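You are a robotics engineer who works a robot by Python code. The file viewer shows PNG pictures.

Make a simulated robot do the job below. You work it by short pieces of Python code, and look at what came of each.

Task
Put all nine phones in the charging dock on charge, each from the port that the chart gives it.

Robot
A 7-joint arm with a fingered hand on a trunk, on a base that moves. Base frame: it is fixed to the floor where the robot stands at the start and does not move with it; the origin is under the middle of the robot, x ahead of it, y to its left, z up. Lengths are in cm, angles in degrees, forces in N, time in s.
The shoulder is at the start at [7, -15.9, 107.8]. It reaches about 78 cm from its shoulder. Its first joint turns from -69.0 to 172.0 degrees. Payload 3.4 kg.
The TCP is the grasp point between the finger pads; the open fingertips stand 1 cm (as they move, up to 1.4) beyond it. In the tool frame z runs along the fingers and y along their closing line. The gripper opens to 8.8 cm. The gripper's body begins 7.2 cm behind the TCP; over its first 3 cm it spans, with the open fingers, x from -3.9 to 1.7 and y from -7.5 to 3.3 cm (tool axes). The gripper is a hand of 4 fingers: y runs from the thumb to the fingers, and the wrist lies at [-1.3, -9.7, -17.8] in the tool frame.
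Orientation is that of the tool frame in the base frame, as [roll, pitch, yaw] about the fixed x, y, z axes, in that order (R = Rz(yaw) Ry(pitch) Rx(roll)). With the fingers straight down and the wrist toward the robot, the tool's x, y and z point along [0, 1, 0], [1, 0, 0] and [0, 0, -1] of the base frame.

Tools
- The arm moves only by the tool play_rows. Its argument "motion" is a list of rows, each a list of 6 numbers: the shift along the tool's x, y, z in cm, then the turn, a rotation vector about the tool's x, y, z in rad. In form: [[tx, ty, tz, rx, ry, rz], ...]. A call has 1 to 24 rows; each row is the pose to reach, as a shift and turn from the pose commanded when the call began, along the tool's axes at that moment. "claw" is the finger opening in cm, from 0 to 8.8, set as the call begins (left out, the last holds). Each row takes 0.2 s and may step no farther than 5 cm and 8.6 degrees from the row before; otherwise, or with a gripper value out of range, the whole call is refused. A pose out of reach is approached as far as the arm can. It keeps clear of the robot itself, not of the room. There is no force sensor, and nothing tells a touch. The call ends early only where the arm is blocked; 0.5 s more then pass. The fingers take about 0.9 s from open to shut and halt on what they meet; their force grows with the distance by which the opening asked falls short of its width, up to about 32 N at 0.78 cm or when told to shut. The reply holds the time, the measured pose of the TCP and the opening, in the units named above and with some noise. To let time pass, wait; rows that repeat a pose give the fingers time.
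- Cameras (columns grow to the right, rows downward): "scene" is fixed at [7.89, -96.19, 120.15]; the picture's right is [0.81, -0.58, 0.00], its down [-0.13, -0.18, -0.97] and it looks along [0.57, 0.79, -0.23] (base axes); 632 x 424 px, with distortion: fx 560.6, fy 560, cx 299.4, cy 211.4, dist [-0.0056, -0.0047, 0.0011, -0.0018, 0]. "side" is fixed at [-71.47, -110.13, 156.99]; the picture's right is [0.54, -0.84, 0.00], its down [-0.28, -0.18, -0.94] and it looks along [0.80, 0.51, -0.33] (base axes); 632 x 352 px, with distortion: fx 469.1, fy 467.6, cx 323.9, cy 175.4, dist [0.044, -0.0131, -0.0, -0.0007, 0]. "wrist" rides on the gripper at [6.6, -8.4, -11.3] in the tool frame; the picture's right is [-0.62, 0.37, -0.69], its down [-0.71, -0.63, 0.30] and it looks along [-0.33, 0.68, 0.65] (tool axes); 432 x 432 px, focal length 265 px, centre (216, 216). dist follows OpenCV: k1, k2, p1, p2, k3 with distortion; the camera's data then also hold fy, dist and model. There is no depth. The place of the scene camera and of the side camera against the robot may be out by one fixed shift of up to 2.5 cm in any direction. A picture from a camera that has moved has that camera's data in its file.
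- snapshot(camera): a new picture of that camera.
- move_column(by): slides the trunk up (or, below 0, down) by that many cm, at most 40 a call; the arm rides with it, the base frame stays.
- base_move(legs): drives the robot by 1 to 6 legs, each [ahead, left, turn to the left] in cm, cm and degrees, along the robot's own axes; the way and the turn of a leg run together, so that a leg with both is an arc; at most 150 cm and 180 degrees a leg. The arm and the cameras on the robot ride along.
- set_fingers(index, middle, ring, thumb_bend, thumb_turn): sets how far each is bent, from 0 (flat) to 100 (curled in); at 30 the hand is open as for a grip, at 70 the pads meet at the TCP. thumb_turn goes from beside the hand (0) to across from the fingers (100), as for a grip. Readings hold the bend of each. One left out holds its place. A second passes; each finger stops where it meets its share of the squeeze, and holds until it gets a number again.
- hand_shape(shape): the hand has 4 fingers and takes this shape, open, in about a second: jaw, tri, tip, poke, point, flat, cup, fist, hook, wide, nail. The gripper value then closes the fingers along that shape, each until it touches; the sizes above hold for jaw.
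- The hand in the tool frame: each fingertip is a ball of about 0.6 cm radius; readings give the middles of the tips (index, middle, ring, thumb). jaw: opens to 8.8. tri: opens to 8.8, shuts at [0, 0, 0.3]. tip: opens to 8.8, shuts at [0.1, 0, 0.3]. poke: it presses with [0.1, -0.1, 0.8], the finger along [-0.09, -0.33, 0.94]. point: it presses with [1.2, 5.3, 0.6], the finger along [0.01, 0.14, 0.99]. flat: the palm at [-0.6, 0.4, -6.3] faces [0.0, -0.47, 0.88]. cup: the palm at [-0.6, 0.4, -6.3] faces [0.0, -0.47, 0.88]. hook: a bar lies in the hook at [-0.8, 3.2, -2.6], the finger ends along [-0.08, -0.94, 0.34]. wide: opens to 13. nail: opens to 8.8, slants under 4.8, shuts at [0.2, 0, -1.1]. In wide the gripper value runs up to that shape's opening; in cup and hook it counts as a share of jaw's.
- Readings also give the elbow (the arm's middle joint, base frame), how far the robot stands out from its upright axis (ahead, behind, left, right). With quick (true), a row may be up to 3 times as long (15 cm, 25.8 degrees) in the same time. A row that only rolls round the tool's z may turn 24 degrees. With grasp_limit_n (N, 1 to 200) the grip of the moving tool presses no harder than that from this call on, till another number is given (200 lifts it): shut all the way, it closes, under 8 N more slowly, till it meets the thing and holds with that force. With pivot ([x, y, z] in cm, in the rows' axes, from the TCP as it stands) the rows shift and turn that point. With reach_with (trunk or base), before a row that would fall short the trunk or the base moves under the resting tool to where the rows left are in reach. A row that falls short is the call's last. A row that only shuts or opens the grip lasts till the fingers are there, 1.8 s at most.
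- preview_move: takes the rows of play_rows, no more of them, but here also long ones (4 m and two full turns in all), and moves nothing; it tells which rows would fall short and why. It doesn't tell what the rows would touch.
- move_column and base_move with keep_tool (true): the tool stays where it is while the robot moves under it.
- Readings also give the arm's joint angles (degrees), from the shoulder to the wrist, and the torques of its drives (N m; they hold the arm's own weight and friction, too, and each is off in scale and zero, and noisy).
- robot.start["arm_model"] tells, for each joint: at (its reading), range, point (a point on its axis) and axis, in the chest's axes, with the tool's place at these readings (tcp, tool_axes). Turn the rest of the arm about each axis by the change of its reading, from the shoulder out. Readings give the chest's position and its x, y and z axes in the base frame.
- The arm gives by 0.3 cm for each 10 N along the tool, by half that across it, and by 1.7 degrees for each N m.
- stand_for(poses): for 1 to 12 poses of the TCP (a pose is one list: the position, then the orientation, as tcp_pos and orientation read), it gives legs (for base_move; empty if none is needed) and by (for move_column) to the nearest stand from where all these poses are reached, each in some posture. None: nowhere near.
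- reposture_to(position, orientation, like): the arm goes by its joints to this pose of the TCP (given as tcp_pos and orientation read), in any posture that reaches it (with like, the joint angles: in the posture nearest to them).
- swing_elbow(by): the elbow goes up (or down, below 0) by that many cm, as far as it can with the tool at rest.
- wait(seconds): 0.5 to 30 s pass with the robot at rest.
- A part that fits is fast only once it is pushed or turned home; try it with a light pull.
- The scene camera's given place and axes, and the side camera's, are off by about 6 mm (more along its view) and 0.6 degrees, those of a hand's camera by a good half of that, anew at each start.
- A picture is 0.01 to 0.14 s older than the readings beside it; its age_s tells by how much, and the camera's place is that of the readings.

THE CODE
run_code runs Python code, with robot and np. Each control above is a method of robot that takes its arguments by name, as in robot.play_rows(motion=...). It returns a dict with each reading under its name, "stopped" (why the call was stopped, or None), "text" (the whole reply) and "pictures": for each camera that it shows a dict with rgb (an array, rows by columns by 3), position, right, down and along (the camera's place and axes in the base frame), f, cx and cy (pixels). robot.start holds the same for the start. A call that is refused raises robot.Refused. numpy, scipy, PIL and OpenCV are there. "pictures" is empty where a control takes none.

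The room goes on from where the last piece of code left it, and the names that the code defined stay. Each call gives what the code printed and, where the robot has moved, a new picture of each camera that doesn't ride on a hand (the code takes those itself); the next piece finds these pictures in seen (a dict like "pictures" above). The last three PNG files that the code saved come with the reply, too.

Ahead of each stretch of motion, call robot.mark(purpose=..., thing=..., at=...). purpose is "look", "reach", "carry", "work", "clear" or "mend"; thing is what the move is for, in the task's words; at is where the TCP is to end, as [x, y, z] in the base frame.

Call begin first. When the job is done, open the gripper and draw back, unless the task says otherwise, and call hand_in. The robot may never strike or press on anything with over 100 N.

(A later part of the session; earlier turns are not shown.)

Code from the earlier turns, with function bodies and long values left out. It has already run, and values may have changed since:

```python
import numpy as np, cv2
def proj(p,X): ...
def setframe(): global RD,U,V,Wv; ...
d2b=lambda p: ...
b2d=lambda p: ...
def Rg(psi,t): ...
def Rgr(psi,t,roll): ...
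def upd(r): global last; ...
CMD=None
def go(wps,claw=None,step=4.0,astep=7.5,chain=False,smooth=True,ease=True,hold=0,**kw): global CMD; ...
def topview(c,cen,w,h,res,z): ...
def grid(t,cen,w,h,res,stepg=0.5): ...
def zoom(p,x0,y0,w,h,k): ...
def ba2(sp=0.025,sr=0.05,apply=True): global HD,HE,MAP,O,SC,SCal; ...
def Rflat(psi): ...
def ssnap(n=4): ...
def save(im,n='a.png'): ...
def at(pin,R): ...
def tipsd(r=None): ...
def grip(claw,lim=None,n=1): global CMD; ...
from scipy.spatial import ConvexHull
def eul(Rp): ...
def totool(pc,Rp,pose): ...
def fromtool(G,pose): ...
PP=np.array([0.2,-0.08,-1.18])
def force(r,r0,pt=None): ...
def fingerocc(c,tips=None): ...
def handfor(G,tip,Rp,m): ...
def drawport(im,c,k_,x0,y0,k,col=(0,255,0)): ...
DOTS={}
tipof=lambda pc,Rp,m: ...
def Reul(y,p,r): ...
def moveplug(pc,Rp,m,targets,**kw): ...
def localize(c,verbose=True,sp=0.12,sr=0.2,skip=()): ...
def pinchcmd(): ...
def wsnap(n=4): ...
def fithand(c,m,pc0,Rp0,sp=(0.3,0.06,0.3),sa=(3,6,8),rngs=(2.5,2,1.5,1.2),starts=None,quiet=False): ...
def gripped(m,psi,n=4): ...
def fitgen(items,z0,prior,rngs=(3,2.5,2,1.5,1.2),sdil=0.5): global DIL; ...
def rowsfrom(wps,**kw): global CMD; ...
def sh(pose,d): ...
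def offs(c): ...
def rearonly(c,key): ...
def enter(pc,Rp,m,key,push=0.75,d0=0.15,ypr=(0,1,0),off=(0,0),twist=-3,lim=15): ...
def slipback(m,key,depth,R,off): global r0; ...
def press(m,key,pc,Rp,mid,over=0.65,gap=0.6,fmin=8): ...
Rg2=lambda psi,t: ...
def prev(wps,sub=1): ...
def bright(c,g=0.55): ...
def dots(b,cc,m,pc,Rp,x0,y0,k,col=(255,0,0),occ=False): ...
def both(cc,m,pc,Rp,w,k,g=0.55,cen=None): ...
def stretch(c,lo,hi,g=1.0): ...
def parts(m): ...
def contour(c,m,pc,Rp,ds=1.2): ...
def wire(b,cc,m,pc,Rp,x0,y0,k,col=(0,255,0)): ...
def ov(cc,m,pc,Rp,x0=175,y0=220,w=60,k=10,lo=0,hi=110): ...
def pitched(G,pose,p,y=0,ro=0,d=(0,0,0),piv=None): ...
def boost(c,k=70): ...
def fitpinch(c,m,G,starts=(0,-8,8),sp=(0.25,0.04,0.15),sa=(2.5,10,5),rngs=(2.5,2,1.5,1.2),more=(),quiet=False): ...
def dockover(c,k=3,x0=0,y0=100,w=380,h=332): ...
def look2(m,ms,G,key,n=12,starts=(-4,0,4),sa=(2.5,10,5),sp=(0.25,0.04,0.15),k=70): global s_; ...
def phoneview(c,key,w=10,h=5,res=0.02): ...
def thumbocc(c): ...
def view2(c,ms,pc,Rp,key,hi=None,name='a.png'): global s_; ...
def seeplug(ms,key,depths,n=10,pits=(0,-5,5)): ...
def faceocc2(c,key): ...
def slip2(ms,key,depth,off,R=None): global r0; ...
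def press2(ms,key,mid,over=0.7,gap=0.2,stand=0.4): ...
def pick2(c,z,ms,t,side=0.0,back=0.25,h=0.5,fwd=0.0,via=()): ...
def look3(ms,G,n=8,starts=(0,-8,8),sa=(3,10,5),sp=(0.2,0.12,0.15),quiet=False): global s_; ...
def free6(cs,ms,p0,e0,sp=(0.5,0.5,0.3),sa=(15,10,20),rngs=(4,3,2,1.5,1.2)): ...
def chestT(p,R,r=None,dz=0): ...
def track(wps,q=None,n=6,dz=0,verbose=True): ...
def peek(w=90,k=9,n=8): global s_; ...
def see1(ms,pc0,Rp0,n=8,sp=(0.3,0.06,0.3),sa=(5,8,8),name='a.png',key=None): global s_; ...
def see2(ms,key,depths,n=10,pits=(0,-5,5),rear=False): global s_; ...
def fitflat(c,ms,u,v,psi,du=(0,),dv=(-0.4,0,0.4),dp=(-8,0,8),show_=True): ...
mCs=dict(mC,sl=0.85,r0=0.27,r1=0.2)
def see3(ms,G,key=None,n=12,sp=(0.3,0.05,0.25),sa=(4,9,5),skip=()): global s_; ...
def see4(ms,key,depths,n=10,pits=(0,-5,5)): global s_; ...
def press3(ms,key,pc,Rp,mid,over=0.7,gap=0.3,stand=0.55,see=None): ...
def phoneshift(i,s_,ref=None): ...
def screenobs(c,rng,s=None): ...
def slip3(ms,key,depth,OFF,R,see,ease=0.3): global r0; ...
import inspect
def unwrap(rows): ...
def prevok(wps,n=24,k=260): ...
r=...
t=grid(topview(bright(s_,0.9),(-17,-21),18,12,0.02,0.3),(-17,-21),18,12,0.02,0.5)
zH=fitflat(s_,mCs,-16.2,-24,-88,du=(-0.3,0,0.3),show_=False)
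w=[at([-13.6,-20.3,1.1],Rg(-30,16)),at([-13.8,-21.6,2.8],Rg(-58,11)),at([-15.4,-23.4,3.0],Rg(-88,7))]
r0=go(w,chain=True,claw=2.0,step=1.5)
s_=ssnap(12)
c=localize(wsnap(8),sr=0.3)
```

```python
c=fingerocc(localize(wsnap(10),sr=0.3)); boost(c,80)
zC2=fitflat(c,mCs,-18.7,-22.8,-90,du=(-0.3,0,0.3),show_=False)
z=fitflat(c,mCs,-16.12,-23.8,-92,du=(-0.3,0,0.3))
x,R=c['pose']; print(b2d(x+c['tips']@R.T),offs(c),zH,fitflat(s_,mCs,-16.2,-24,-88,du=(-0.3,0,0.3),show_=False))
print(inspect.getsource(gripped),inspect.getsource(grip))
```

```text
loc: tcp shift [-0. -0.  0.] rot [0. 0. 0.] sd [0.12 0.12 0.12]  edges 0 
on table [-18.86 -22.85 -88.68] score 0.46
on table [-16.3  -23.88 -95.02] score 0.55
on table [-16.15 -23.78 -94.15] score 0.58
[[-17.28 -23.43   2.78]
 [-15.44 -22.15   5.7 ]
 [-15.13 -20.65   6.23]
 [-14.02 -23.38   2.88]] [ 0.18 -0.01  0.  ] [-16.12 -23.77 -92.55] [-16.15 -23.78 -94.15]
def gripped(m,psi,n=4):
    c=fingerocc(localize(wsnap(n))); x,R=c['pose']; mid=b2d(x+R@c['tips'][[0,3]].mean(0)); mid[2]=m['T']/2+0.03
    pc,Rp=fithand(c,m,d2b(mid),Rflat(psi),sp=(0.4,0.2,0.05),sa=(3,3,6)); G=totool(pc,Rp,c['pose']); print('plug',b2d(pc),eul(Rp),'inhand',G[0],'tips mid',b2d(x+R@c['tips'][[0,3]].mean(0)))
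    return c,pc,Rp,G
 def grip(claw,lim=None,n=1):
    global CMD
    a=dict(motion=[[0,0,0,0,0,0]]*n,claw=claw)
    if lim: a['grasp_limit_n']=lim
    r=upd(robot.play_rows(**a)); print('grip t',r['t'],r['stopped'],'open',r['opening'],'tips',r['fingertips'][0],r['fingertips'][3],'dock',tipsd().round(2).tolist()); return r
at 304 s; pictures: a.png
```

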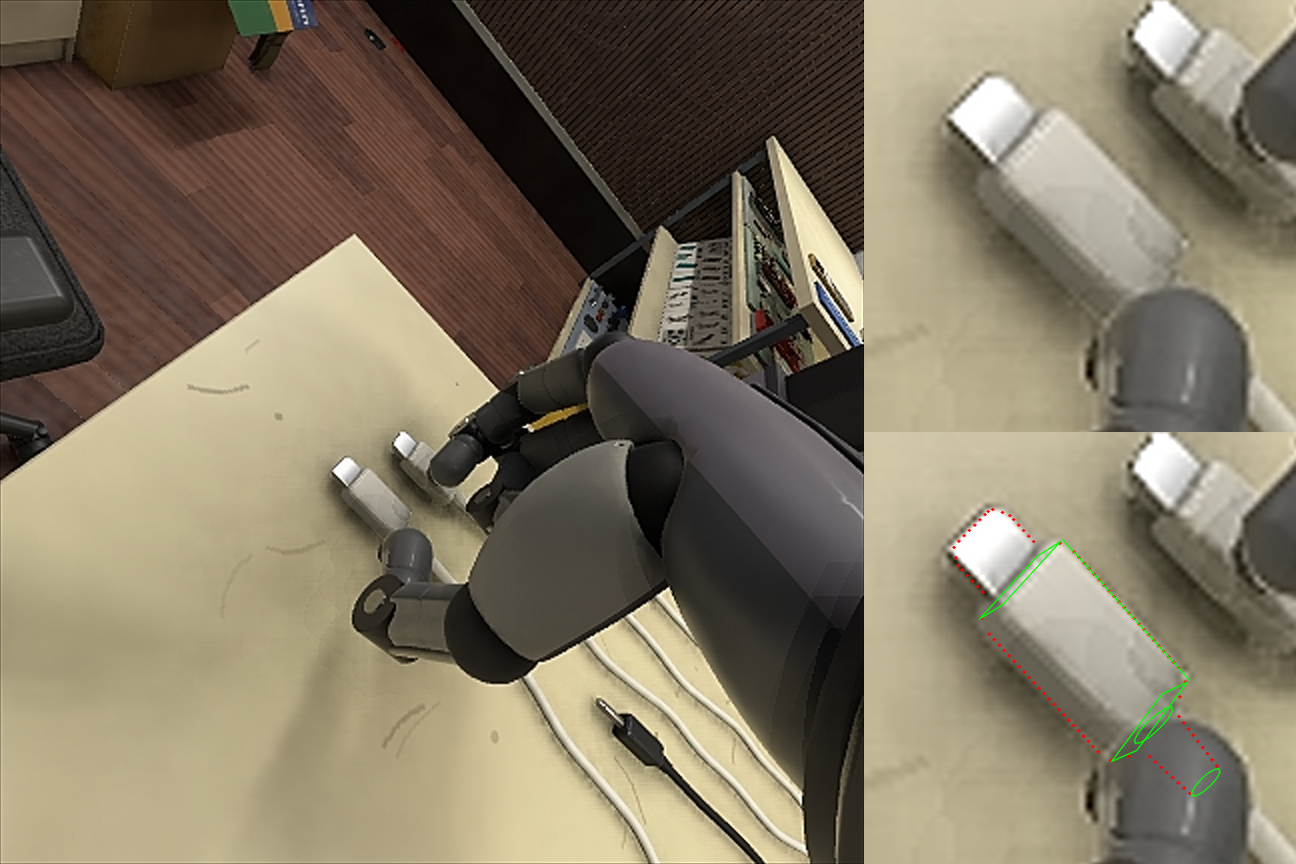

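```python
R=Rg(-90,7)
r=go([at([-15.67,-23.45,1.9],R),at([-15.67,-23.45,1.3],R),at([-15.0,-23.45,1.03],R),at([-13.6,-23.45,0.9],R),at([-13.95,-23.45,0.88],R)],chain=True,step=0.6); print(tipsd(),force(r,r0,PP))
c=fingerocc(localize(wsnap(10),sr=0.3)); boost(c,80)
z=fitflat(c,mCs,-14.4,-23.8,-92,du=(-0.3,0,0.3),dp=(-15,0,15)); s_=ssnap(8); save(zoom(bright(s_,0.8),300,330,90,70,10),'b.png')
```

```text
rows 9 t 306.4 tcp [-14.22 -23.2   -0.31] err [-0.19  0.19  0.01] ang 0.40 open 2.02 q [76, 31, 41, 12, 124, 100, -21]
[[-15.84 -23.23   0.67]
 [-12.58 -23.32   0.77]] (array([ 0.18,  1.16, -0.16]), np.float64(2.9216432933898138))
loc: tcp shift [ 0.  0. -0.] rot [0. 0. 0.] sd [0.12 0.12 0.12]  edges 0 
on table [-14.7  -23.84 -89.54] score 0.69
at 306 s; pictures: scene, side, a.png, b.png
```

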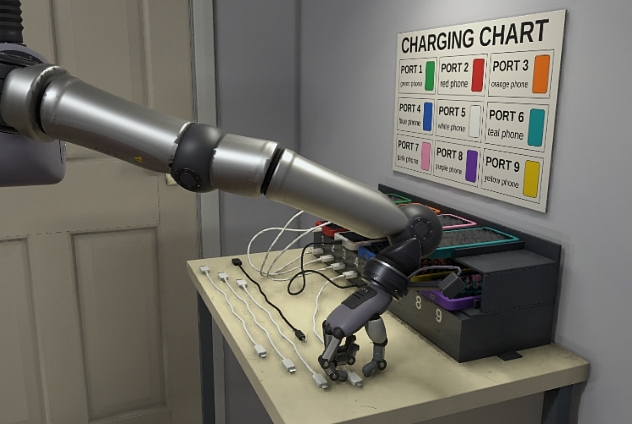

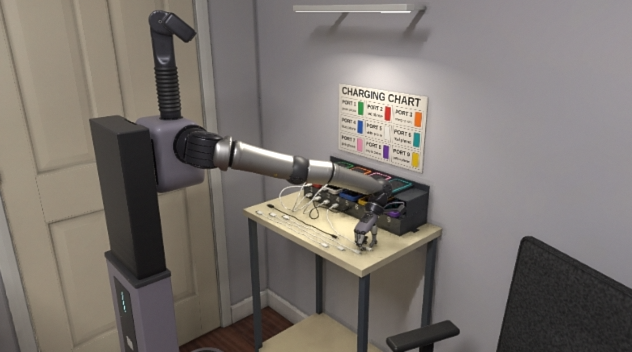

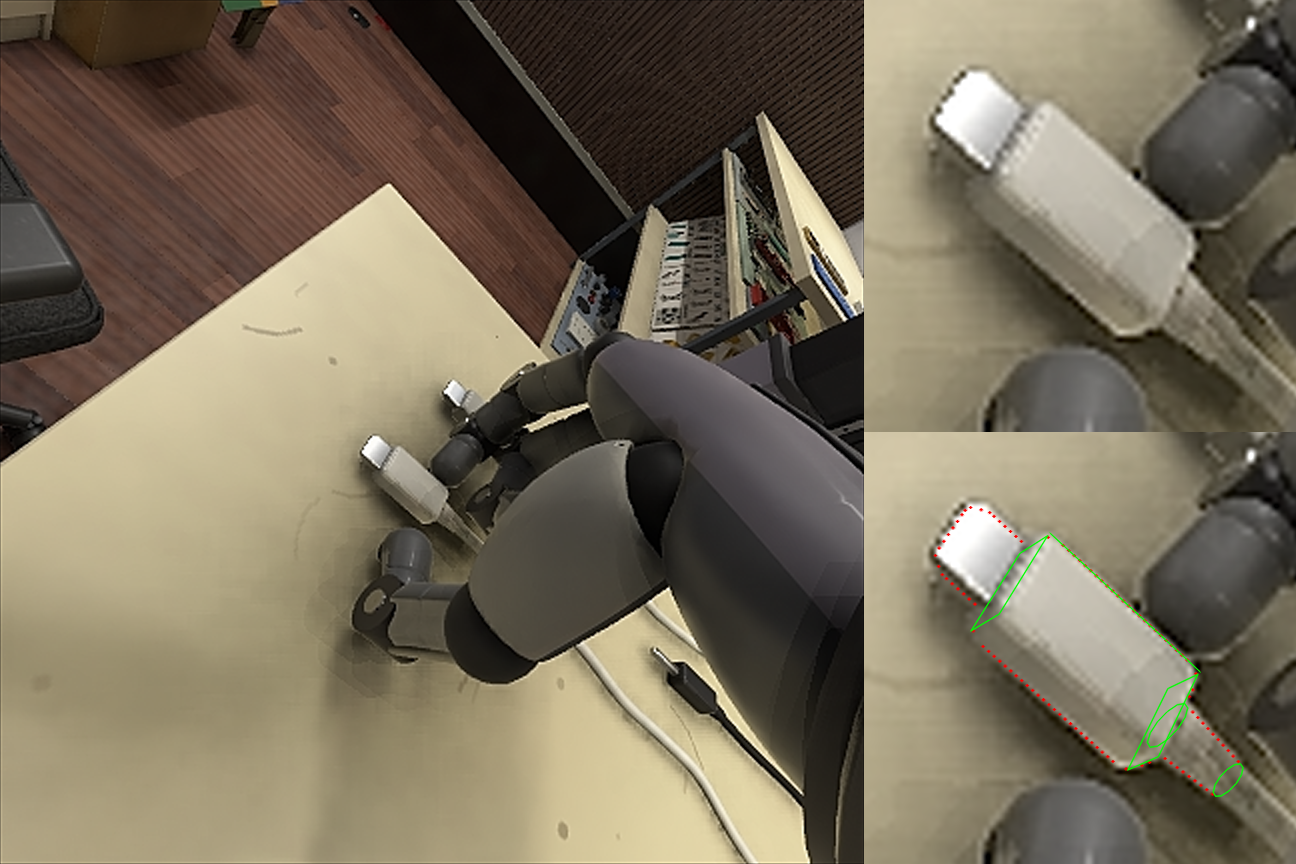

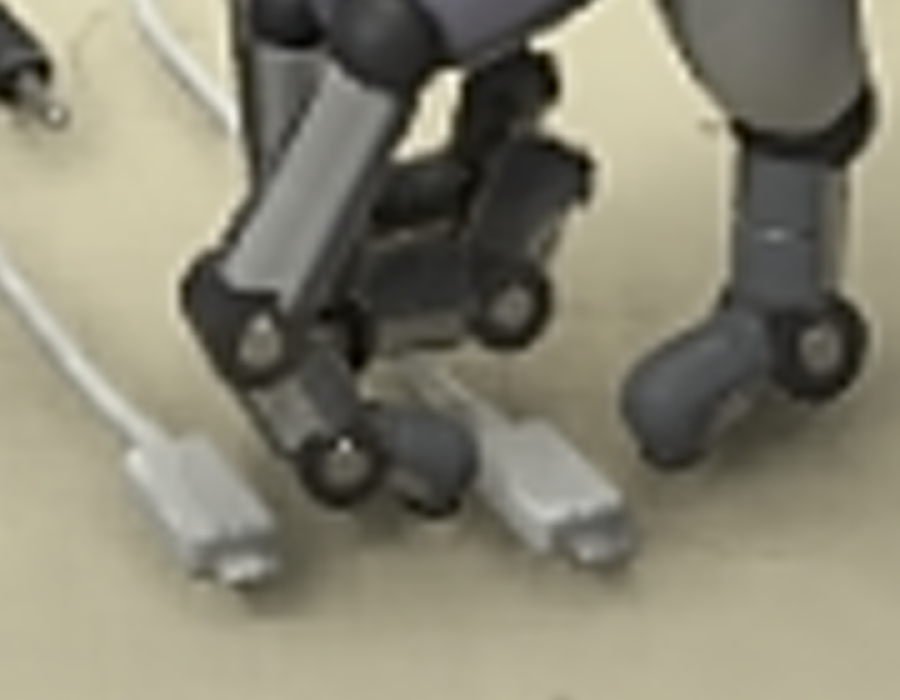

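```python
R=Rg(-89.5,7); r0=last
r=go([at([-14.28,-23.68,0.75],R),at([-14.3,-23.7,0.52],R)],chain=True,step=0.4); print(tipsd(),force(r,r0,PP))
r=grip(0,5,n=3); print(force(r,r0,PP)[0])
c,pc,Rp,G=see1(mCs,d2b([-14.6,-23.84,0.35]),Rflat(-89.5),sp=(0.3,0.15,0.1),sa=(5,5,8))
```

```text
rows 2 t 307.1 tcp [-14.37 -23.45  -0.32] err [0.01 0.2  0.36] ang 0.16 open 2.04 q [78, 33, 37, 17, 126, 98, -20]
[[-15.91 -23.53   0.74]
 [-12.66 -23.47   0.89]] (array([ 2.14, -0.38,  6.9 ]), np.float64(1.0963991580926569))
grip t 308.3 None open 1.11 tips [0.3, 0.98, -1.19] [0.16, -1.37, -1.26] dock [[-15.45, -23.65, 0.75], [-13.1, -23.49, 0.8]]
[-0.46 -0.56  3.64]
loc: tcp shift [-0. -0.  0.] rot [0. 0. 0.] sd [0.12 0.12 0.12]  edges 0 
fit d [ 0.1  -0.11  0.02  1.18 -0.48  2.93] sd [2.59 1.38 1.12] rms 0.20 score 0.69
tip [-14.28 -25.69   0.39] ypr [-86.57   0.51   1.16] pinch in plug frame [-0.36  0.14  0.4 ] dil 0.14 open 1.11
at 308 s; pictures: scene, side, a.png
```

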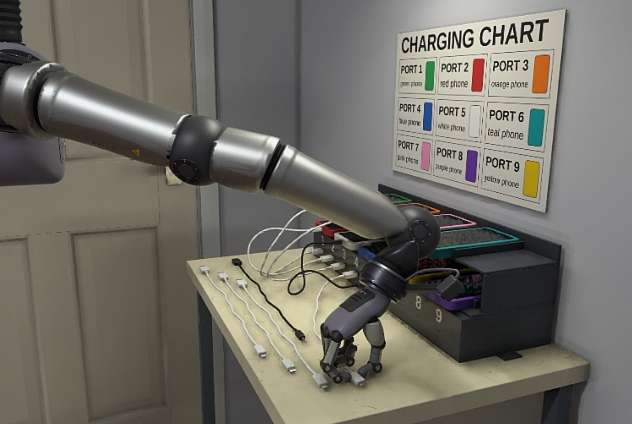

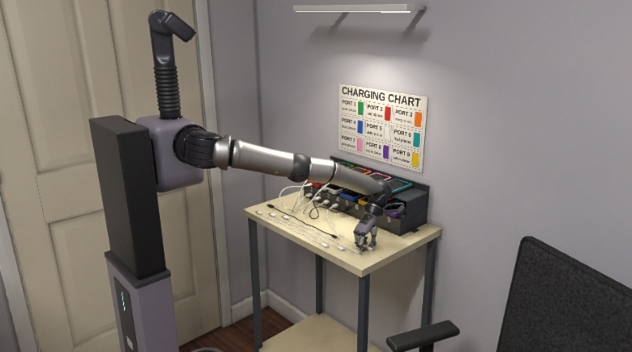

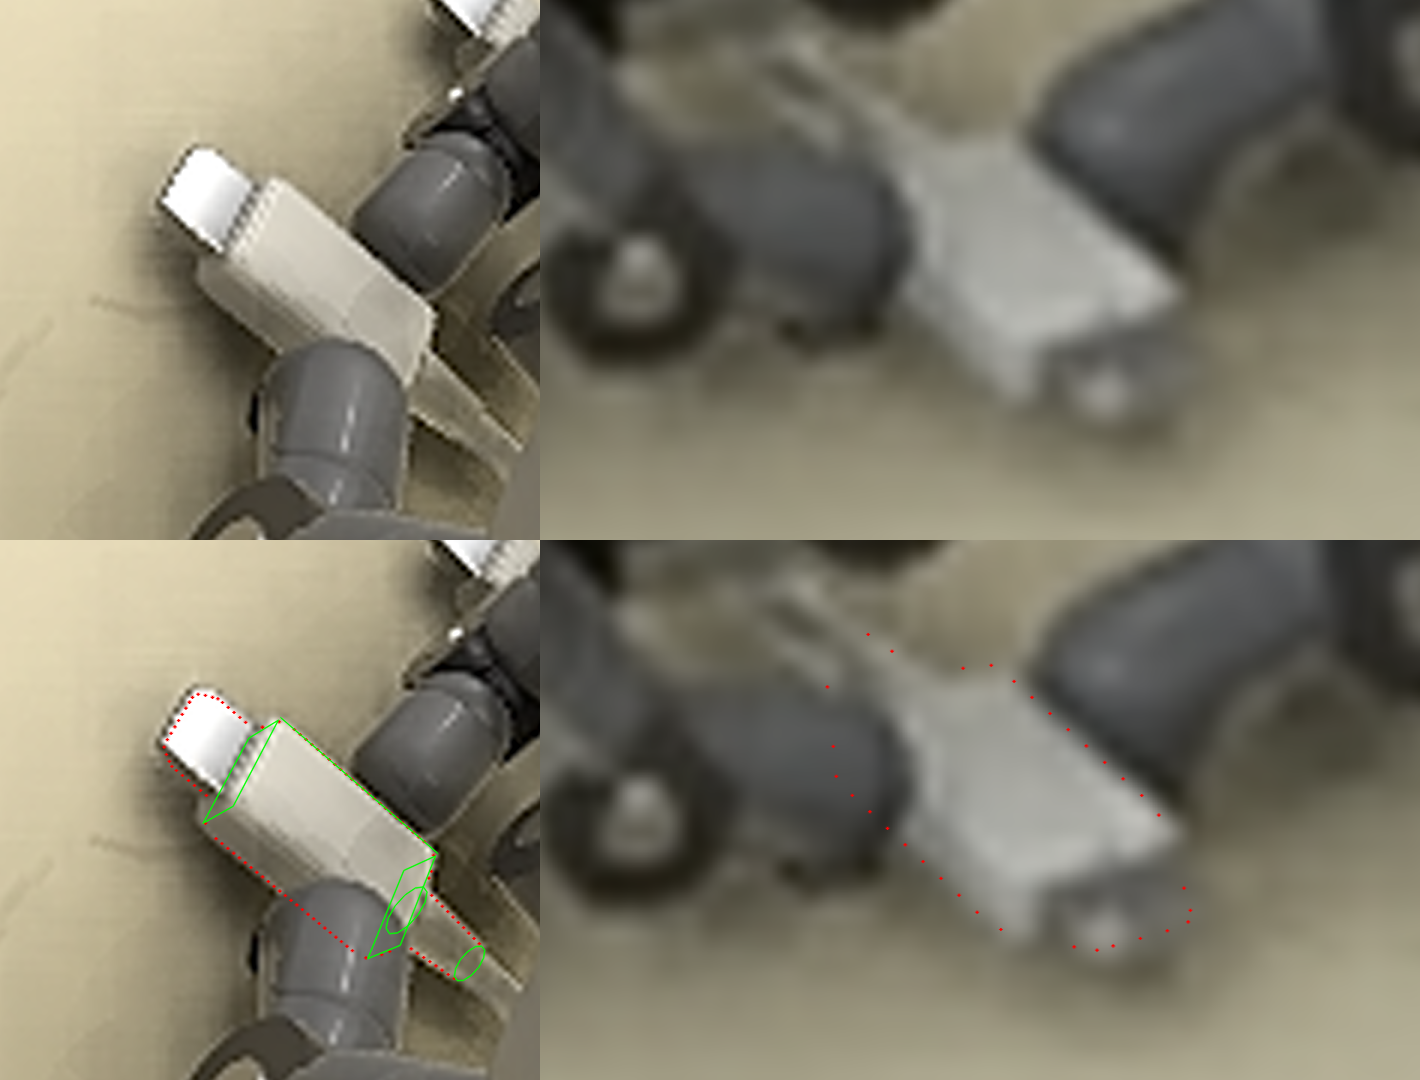

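```python
P=MAP['P5']; p=pinchcmd(); R=CMD[1]
end=handfor(G,P+[-2.0,0,0.1],Reul(0,-2,4),mCs); print(b2d(end[0]+end[1]@PP),(RD.T@end[1]).round(2))
w1=[at(p+[0,0,0.8],R),at(p+[-0.1,0.2,1.8],R)]
w2=[at([-14.3,-21.5,4.8],Rg(-75,6)),at([-12.5,-15,8.3],Rg(-45,5)),at([-9.5,-6.5,9.3],Rgr(-15,5,2)),sh(end,[-1.3,-1.2,0.5]),end]
print(prevok(w1+w2))
robot.mark(purpose='carry',thing="small plug of port 4's cable to the blue phone",at=end[0].round(1).tolist())
r=rowsfrom(w1)
r0=go(w2,chain=True,step=2.2,astep=6,hold=1)
c,pc,Rp,G=see1(mCs,lambda c:fromtool(G,c['pose']),None,key='P5')
```

```text
[-4.76 -0.    7.79] [[ 1.   -0.05  0.07]
 [-0.06 -1.    0.04]
 [ 0.07 -0.04 -1.  ]]
(14, 'every row is in reach')
rows 18 t 313.1 tcp [-4.85  0.04  6.68] err [0.02 0.07 0.09] ang 0.52 open 0.7 q [111, 25, 38, 83, 92, 76, -35]
loc: tcp shift [-0.04  0.05  0.03] rot [-0.13 -0.21 -0.06] sd [0.04 0.05 0.11]  edges 35 0.04
fit d [ 0.1  -0.01  0.03 -0.61 -3.87  1.33] sd [3.05 2.79 2.18] rms 0.22 score 0.33
tip [-2.53  0.25  7.61] ypr [0.79 1.57 3.46] pinch in plug frame [-0.39  0.04  0.19] dil -0.44 open 0.7
at 313 s; pictures: scene, side, a.png
```

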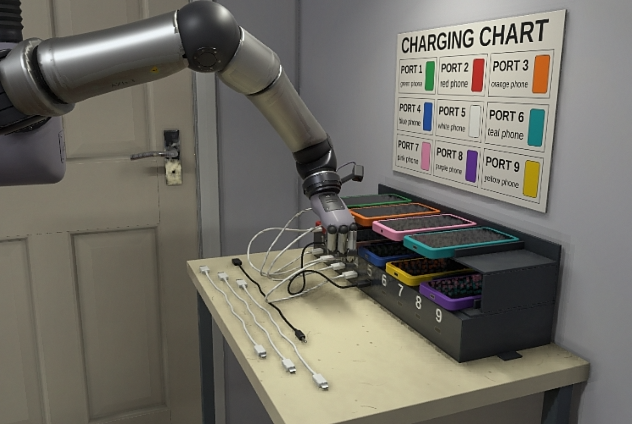

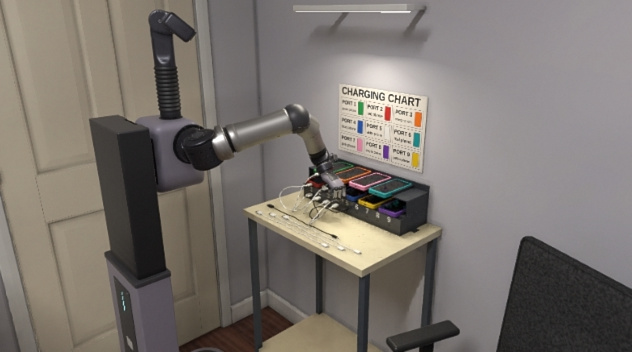

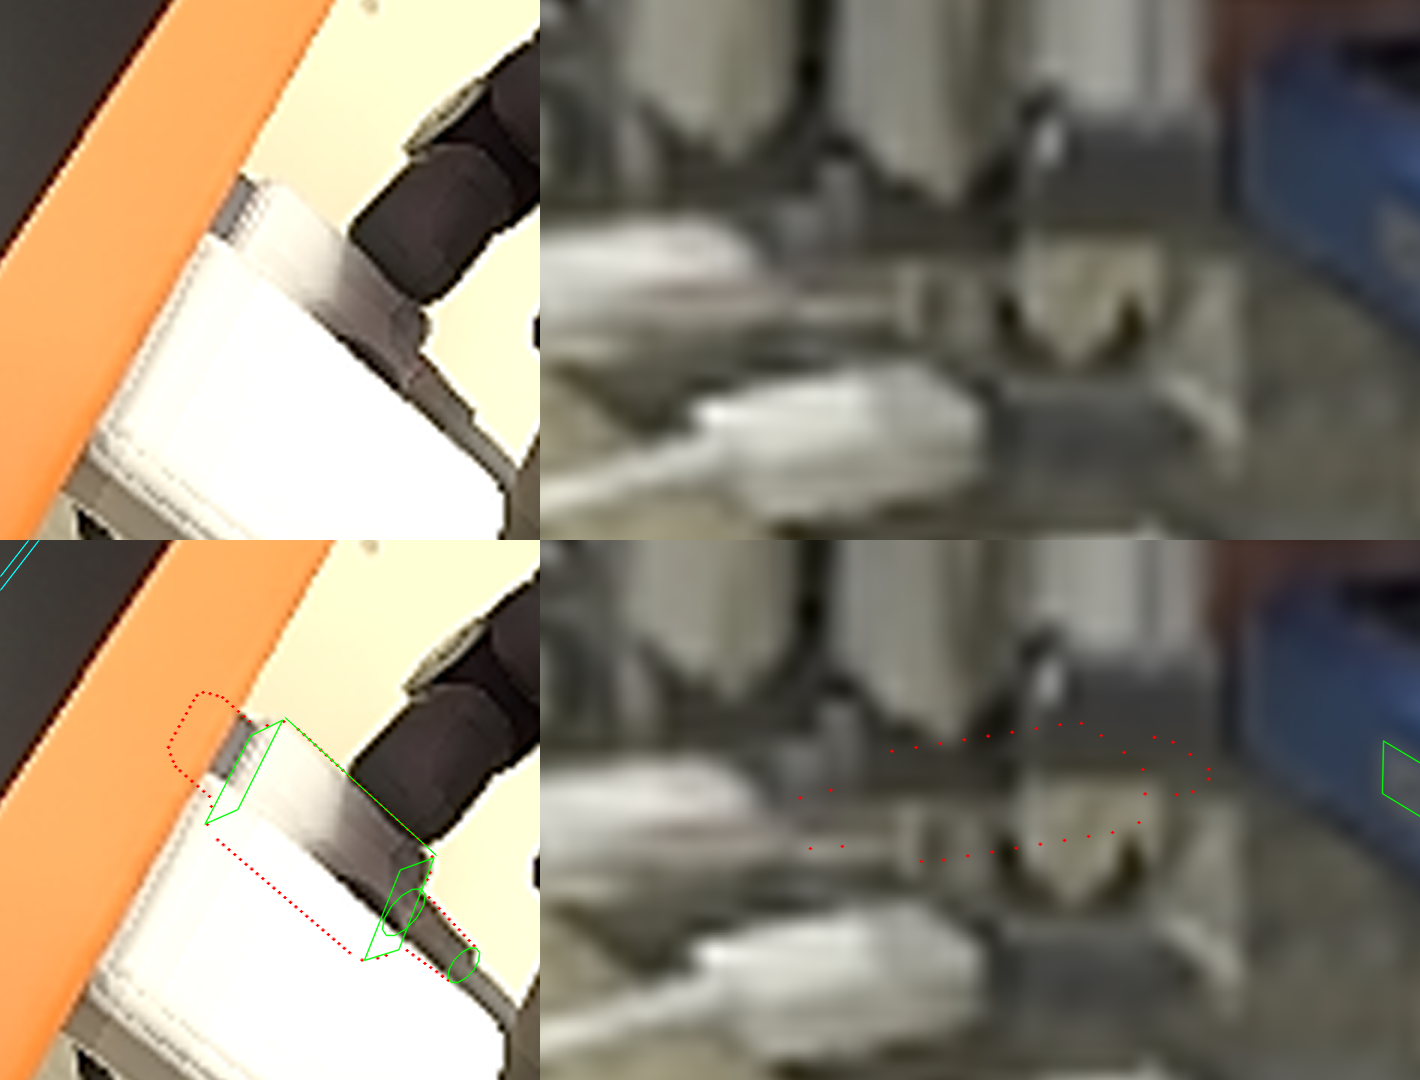

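```python
s_=ssnap(24); us=proj(s_,pc)[0]
save(np.hstack([zoom(bright(c,0.8),0,0,432,432,2),zoom(bright(s_,0.65),us[0]-50,us[1]-60,96,96,9)]))
x,R=c['pose']; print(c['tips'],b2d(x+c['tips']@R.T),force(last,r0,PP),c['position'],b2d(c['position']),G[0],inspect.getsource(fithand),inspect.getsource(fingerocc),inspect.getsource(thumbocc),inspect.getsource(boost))
```

```text
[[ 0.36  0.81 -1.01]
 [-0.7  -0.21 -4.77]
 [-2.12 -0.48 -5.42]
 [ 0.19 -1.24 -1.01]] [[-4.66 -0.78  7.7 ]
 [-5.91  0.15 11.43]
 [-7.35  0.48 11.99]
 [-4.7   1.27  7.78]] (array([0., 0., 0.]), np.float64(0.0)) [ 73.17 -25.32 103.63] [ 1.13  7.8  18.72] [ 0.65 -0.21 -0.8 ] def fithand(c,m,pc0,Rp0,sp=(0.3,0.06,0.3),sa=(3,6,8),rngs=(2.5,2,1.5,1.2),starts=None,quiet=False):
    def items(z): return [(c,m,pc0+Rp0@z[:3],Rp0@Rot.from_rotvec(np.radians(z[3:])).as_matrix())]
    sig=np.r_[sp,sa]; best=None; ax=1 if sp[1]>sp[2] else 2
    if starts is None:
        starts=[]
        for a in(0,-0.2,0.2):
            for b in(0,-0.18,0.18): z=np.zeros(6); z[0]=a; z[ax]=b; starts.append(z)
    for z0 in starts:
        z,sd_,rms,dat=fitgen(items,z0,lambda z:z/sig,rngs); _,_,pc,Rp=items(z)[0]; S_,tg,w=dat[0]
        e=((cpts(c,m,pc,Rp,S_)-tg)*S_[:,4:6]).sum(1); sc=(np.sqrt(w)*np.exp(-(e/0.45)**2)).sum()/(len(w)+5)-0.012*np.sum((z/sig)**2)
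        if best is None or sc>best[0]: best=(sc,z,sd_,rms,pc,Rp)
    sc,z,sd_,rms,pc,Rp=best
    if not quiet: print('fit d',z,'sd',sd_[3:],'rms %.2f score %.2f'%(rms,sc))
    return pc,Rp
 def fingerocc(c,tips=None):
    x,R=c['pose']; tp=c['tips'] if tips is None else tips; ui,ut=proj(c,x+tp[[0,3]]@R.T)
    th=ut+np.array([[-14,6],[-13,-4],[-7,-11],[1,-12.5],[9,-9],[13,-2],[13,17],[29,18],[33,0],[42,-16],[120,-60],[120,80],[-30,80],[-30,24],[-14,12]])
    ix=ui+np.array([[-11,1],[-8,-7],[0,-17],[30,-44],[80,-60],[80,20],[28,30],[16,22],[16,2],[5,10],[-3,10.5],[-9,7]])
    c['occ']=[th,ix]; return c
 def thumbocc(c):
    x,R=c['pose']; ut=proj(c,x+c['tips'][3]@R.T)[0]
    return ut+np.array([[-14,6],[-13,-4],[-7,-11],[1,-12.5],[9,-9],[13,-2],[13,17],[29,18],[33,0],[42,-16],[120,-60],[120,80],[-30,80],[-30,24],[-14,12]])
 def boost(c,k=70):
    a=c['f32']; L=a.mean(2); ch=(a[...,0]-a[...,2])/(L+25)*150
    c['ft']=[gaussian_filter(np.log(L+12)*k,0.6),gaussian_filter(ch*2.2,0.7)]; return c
at 313 s; pictures: a.png
```

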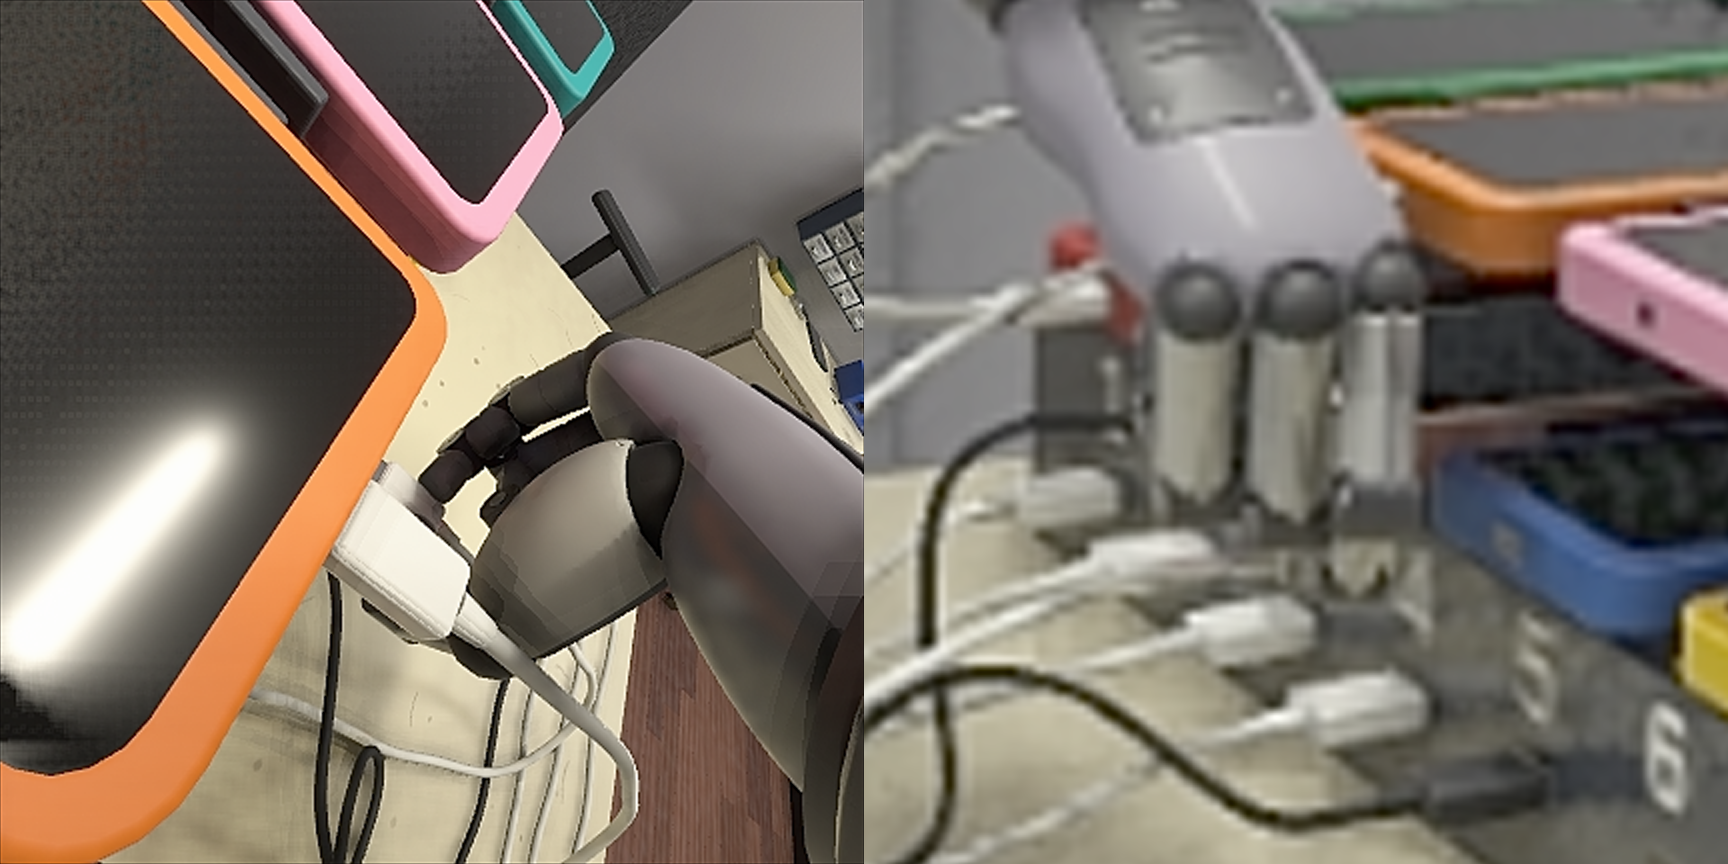

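```python
def boxocc(c,lo,hi):
    Pq=d2b(np.array([[a,b,h] for a in(lo[0],hi[0]) for b in(lo[1],hi[1]) for h in(lo[2],hi[2])])); uv=proj(c,Pq); return uv[ConvexHull(uv).vertices]
c=localize(wsnap(24),sr=0.3); boost(c,80); x,R=c['pose']; mid=x+R@c['tips'][[0,3]].mean(0)
c=fingerocc(c); c['occ']+= [np.array([[186,238],[236,280],[236,300],[222,322],[163,282],[165,268]],float), np.array([[205,205],[186,238],[150,290],[100,250],[150,150]],float)]
pc0,Rp0=fromtool(G,c['pose']); 
for dz in (0,-0.15):
    p0=pc0+R[:,1]*((mid-pc0)@R[:,1])+Wv*dz; pc,Rp=fithand(c,mCs,p0,Rp0,sp=(0.3,0.05,0.3),sa=(3,6,2)); print('tip',tipof(pc,Rp,mCs),'ypr',eul(Rp),'pinch',(mid-pc)@Rp,DIL)
uw=proj(c,pc)[0]; us=proj(s_,pc)[0]; x0,y0=int(us[0]-22),int(us[1]-12); a=zoom(stretch(s_,30,170) if False else bright(s_,0.6),x0,y0,44,27,20); b=dots(a.copy(),s_,mCs,pc,Rp,x0,y0,20); drawport(b,s_,'P5',x0,y0,20)
w=ov(c,mCs,pc,Rp,x0=int(uw[0]-28),y0=int(uw[1]-28),w=60,k=9,hi=255)
save(np.hstack([w,np.vstack([a,b])]))
```

```text
loc: tcp shift [-0.04  0.05  0.03] rot [-0.13 -0.21 -0.06] sd [0.04 0.05 0.11]  edges 35 0.04
fit d [-0.01  0.   -0.05  0.2   0.34  0.17] sd [1.99 1.65 1.17] rms 0.17 score 0.64
tip [-2.54  0.26  7.55] ypr [0.99 1.24 3.65] pinch [-0.37  0.03  0.23] -0.033171948125694954
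fit d [-0.02 -0.    0.08  0.15  0.4   0.17] sd [1.99 1.66 1.17] rms 0.17 score 0.63
tip [-2.55  0.25  7.52] ypr [0.99 1.18 3.61] pinch [-0.36  0.05  0.26] 0.03734116030683271
at 313 s; pictures: a.png
```

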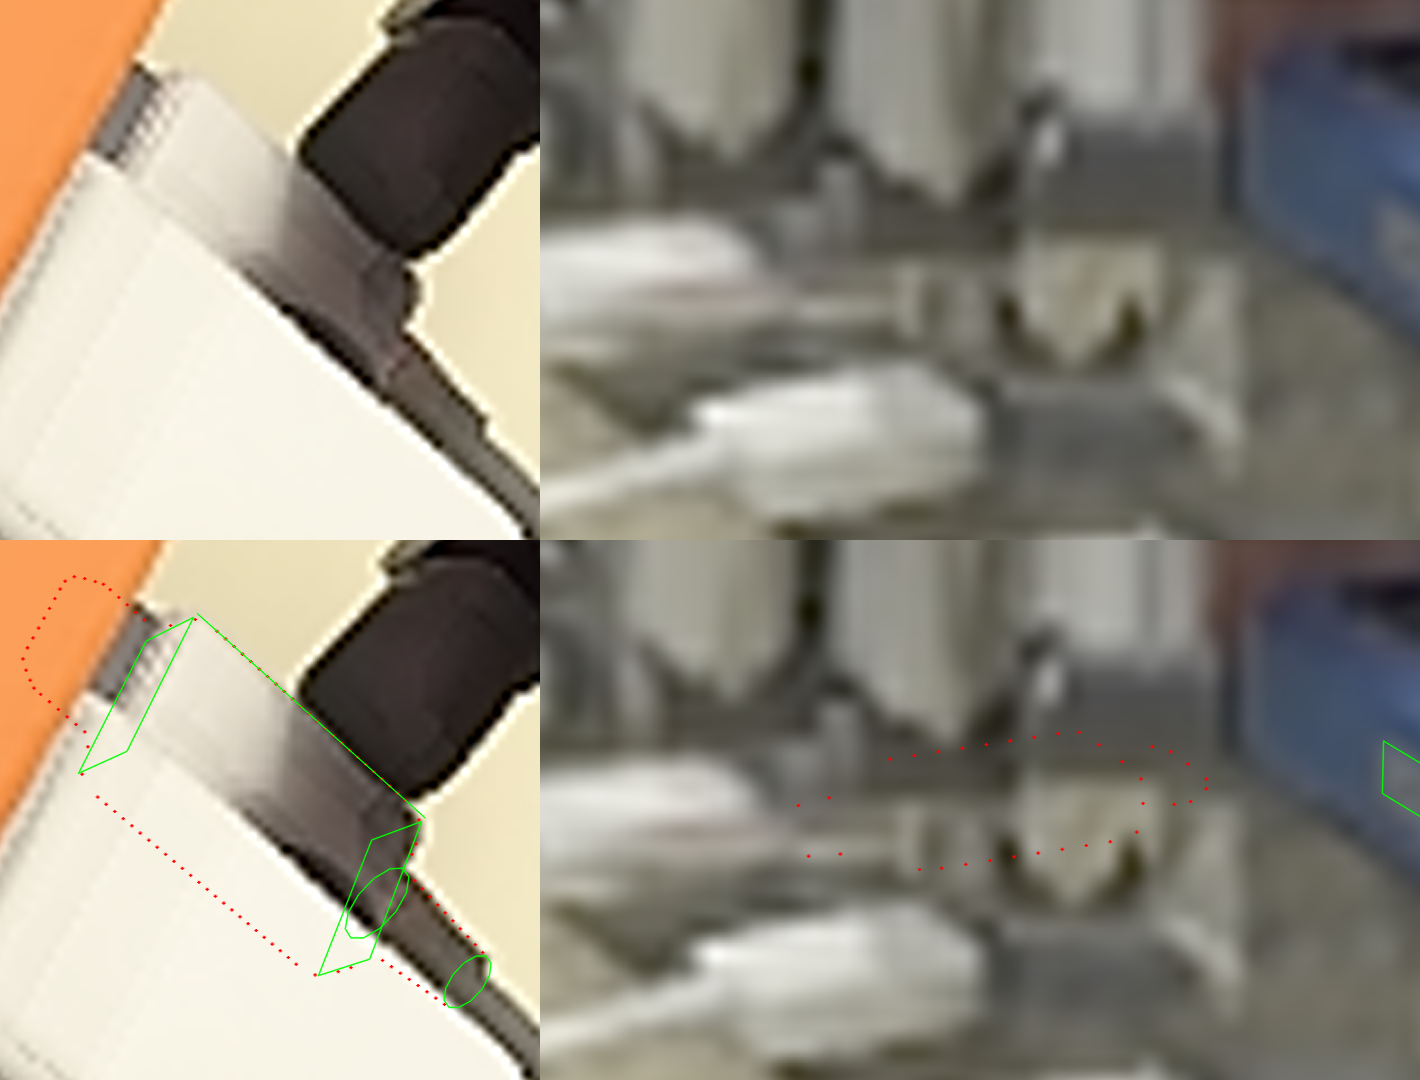

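```python
G=totool(pc,Rp,c['pose']); print(P)
robot.mark(purpose='work',thing='plug into the blue phone',at=(CMD[0]+RD@np.array([2.6,-0.25,-0.25])).round(1).tolist())
r=moveplug(pc,Rp,mCs,[(P+[-0.45,0,0.04],Reul(0,1,2))],step=0.5,astep=3,hold=1); print(force(r,r0,PP))
def seeblind(G,key,n=20,ms=mCs,skip=()):
    global s_
    c=localize(wsnap(10),sr=0.3,skip=skip); pc,Rp=fromtool(G,c['pose']); x,R=c['pose']; print('tip',tipof(pc,Rp,ms),eul(Rp),'tips',b2d(x+c['tips'][[0,3]]@R.T).round(2).tolist(),last['opening'])
    s_=ssnap(n); us=proj(s_,pc)[0]; x0,y0=int(us[0]-20),int(us[1]-12); a=zoom(bright(s_,0.6),x0,y0,44,27,20); b=dots(a.copy(),s_,ms,pc,Rp,x0,y0,20); drawport(b,s_,key,x0,y0,20)
    w=zoom(bright(c,0.8),130,150,180,360,3); save(np.hstack([w[:1080] if len(w)>=1080 else np.vstack([w,np.zeros((1080-len(w),540,3),np.uint8)]),np.vstack([a,b])])); return c,pc,Rp
c,pc,Rp=seeblind(G,'P5')
```

```text
[-0.62  0.    7.25]
rows 5 t 314.2 tcp [-3.43 -0.13  6.36] err [-0.03  0.13 -0.01] ang 0.64 open 0.7 q [108, 22, 38, 77, 92, 77, -36]
(array([ 1.05,  0.36, -0.75]), np.float64(0.4239686838830966))
loc: tcp shift [0.   0.01 0.05] rot [-0.18 -0.08  0.03] sd [0.04 0.05 0.12]  edges 32 0.10
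tip [-1.08  0.02  7.23] [0.06 1.22 2.28] tips [[-3.2, -0.97, 7.42], [-3.22, 1.08, 7.46]] 0.7
at 314 s; pictures: scene, side, a.png
```

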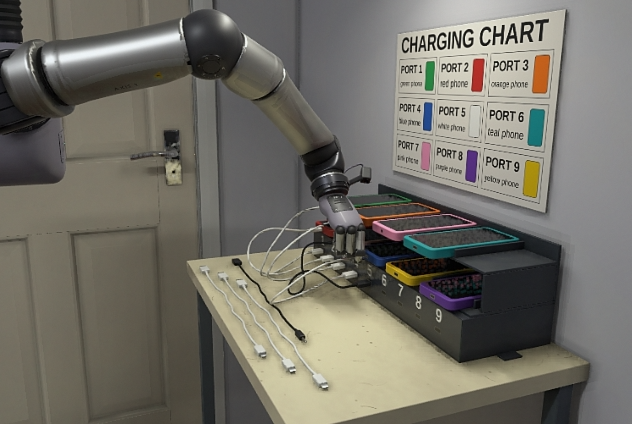

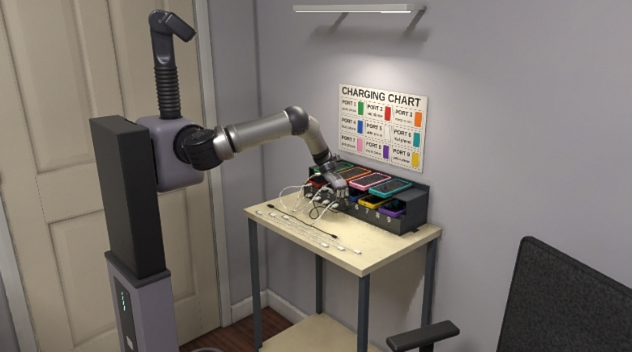

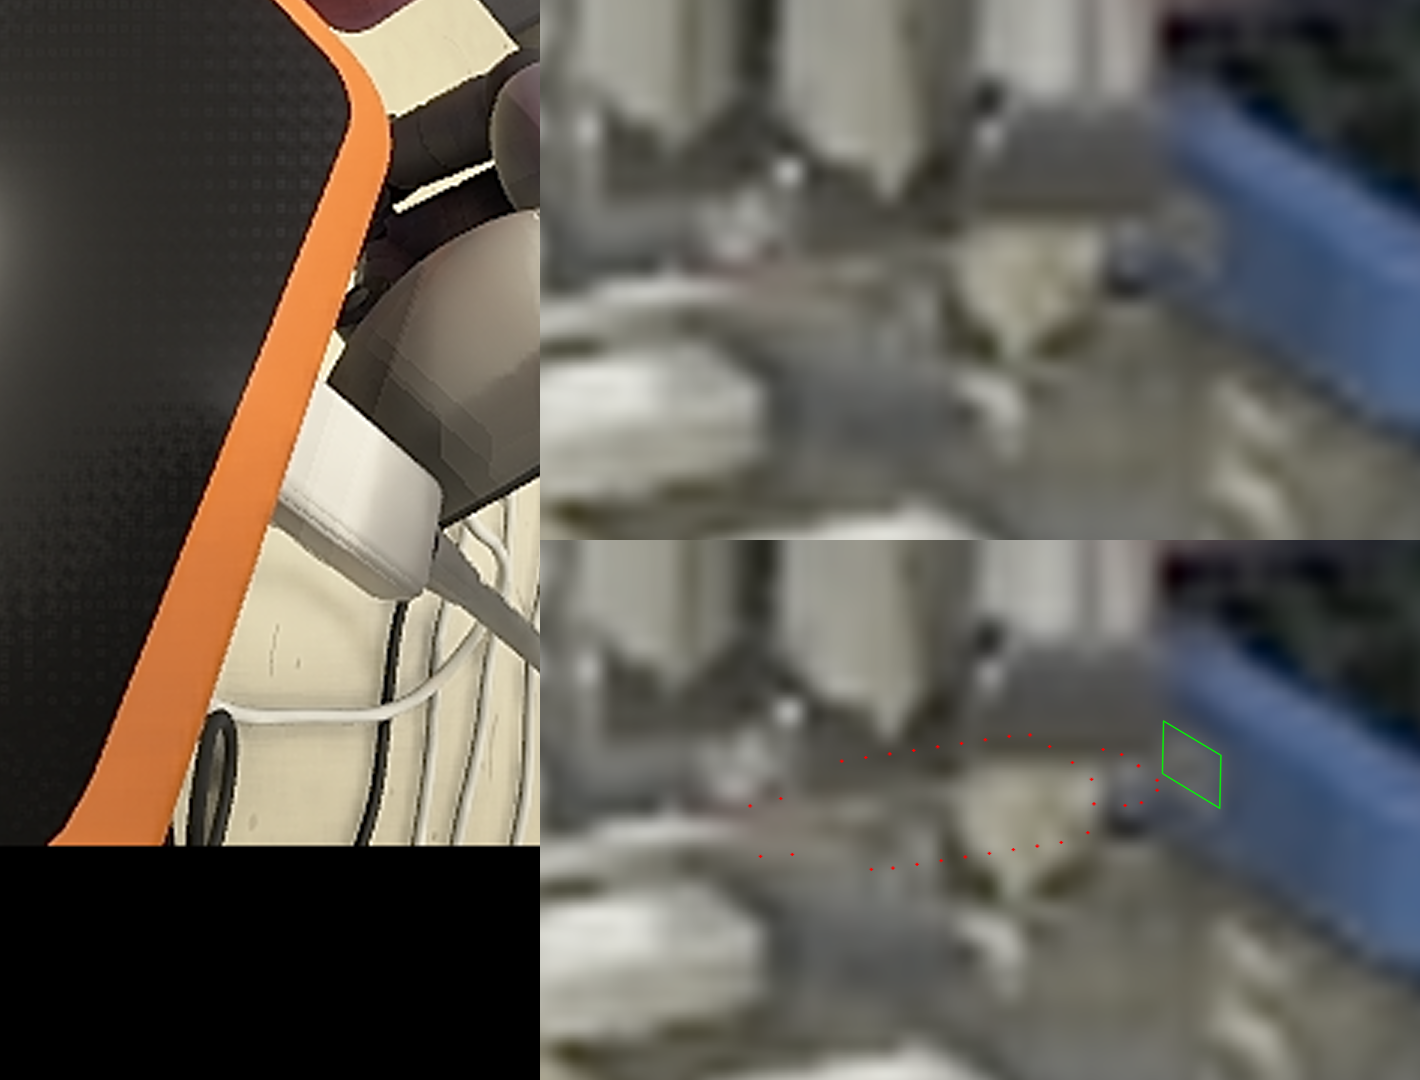

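```python
s2=ssnap(40); up=proj(s2,d2b(P))[0]; print(up, proj(s2,d2b(P+[1,0,0]))[0]-up,proj(s2,d2b(P+[0,1,0]))[0]-up,proj(s2,d2b(P+[0,0,1]))[0]-up)
x0,y0=int(up[0]-12),int(up[1]-7); A=s2['f32'][y0:y0+16,x0:x0+20]
im=cv2.resize(np.clip((A-25)*2.0,0,255).astype(np.uint8),None,fx=40,fy=40,interpolation=cv2.INTER_NEAREST)
im2=cv2.resize(np.clip((A-25)*2.0,0,255).astype(np.uint8),None,fx=40,fy=40,interpolation=cv2.INTER_CUBIC)
def px(X): return tuple(np.round((proj(s2,X)[0]-[x0,y0]+0.5)*40).astype(int).tolist())
for im_ in (im2,):
    L=mCs['L']/2
    for a in (L,L+0.68):
        q=[px(pc+Rp@[a,b,h]) for b,h in((-.4,-.125),(.4,-.125),(.4,.125),(-.4,.125))]; cv2.polylines(im_,[np.array(q)],True,(255,0,0),1)
    q=[px(pc+Rp@[L,b,h]) for b,h in((-.61,-.31),(.61,-.31),(.61,.31),(-.61,.31))]; cv2.polylines(im_,[np.array(q)],True,(255,255,0),1)
    q=[px(d2b(P+[0,b,h])) for b,h in((-.42,-.14),(.42,-.14),(.42,.14),(-.42,.14))]; cv2.polylines(im_,[np.array(q)],True,(0,255,0),1)
save(np.hstack([im,im2]))
```

```text
[366.08 255.72] [ 5.33 -0.68] [-2.76 -1.66] [ 0.12 -5.75]
at 314 s; pictures: a.png
```

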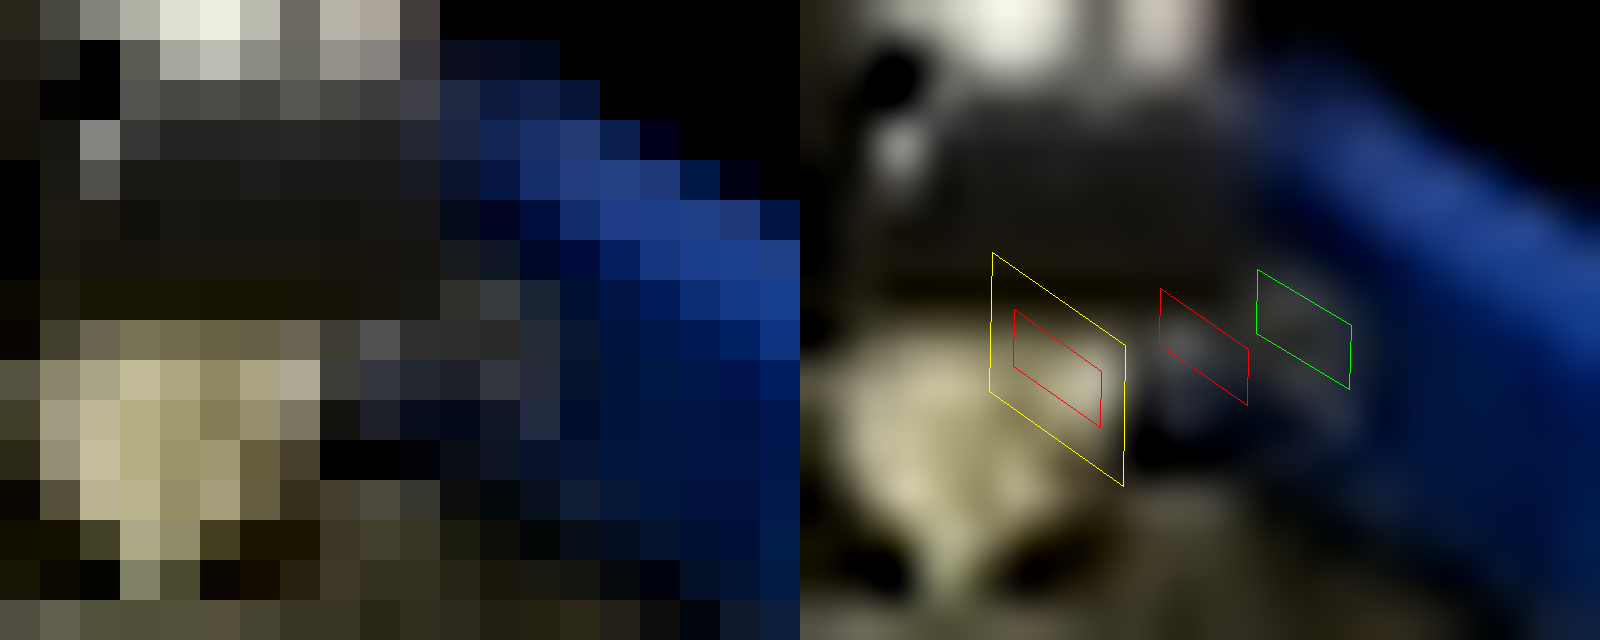

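```python
s=CMD; r0=last
r=rowsfrom([sh(s,[0.15,-0.01,0.13]),sh(s,[0.4,-0.01,0.14]),sh(s,[0.58,-0.01,0.14]),sh(s,[0.7,-0.01,0.14]),sh(s,[0.7,-0.01,0.14])]); print(force(r,r0,PP))
c,pc,Rp=seeblind(G,'P5')
def pix(pc,Rp,key,ms=mCs,n=30):
    P=MAP[key]; s2=ssnap(n); up=proj(s2,d2b(P))[0]; x0,y0=int(up[0]-22),int(up[1]-8); A=s2['f32'][y0:y0+20,x0:x0+30]
    im=cv2.resize(np.clip((A-20)*1.7,0,255).astype(np.uint8),None,fx=26,fy=26,interpolation=cv2.INTER_CUBIC); im2=im.copy()
    def px(X): return tuple(np.round((proj(s2,X)[0]-[x0,y0]+0.5)*26).astype(int).tolist())
    L=ms['L']/2
    for a,w_,t_,col in ((L,ms['w'],ms['t'],(255,0,0)),(L+ms['l'],ms['w'],ms['t'],(255,0,0)),(L,ms['W'],ms['T'],(255,255,0)),(-L,ms['W'],ms['T'],(255,255,0))):
        cv2.polylines(im2,[np.array([px(pc+Rp@[a,b*w_/2,h*t_/2]) for b,h in((-1,-1),(1,-1),(1,1),(-1,1))])],True,col,1)
    cv2.polylines(im2,[np.array([px(d2b(P+[0,b,h])) for b,h in((-.42,-.14),(.42,-.14),(.42,.14),(-.42,.14))])],True,(0,255,0),1)
    save(np.hstack([im,im2]),'b.png')
pix(pc,Rp,'P5')
```

```text
(array([-3.49,  0.35,  0.32]), np.float64(1.3709850220416198))
loc: tcp shift [ 0.15  0.01 -0.06] rot [-0.11 -0.07  0.01] sd [0.05 0.05 0.11]  edges 35 0.07
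tip [-0.44 -0.01  7.39] [0.1  1.21 2.23] tips [[-2.56, -1.0, 7.58], [-2.58, 1.05, 7.62]] 0.7
at 315 s; pictures: scene, side, a.png, b.png
```

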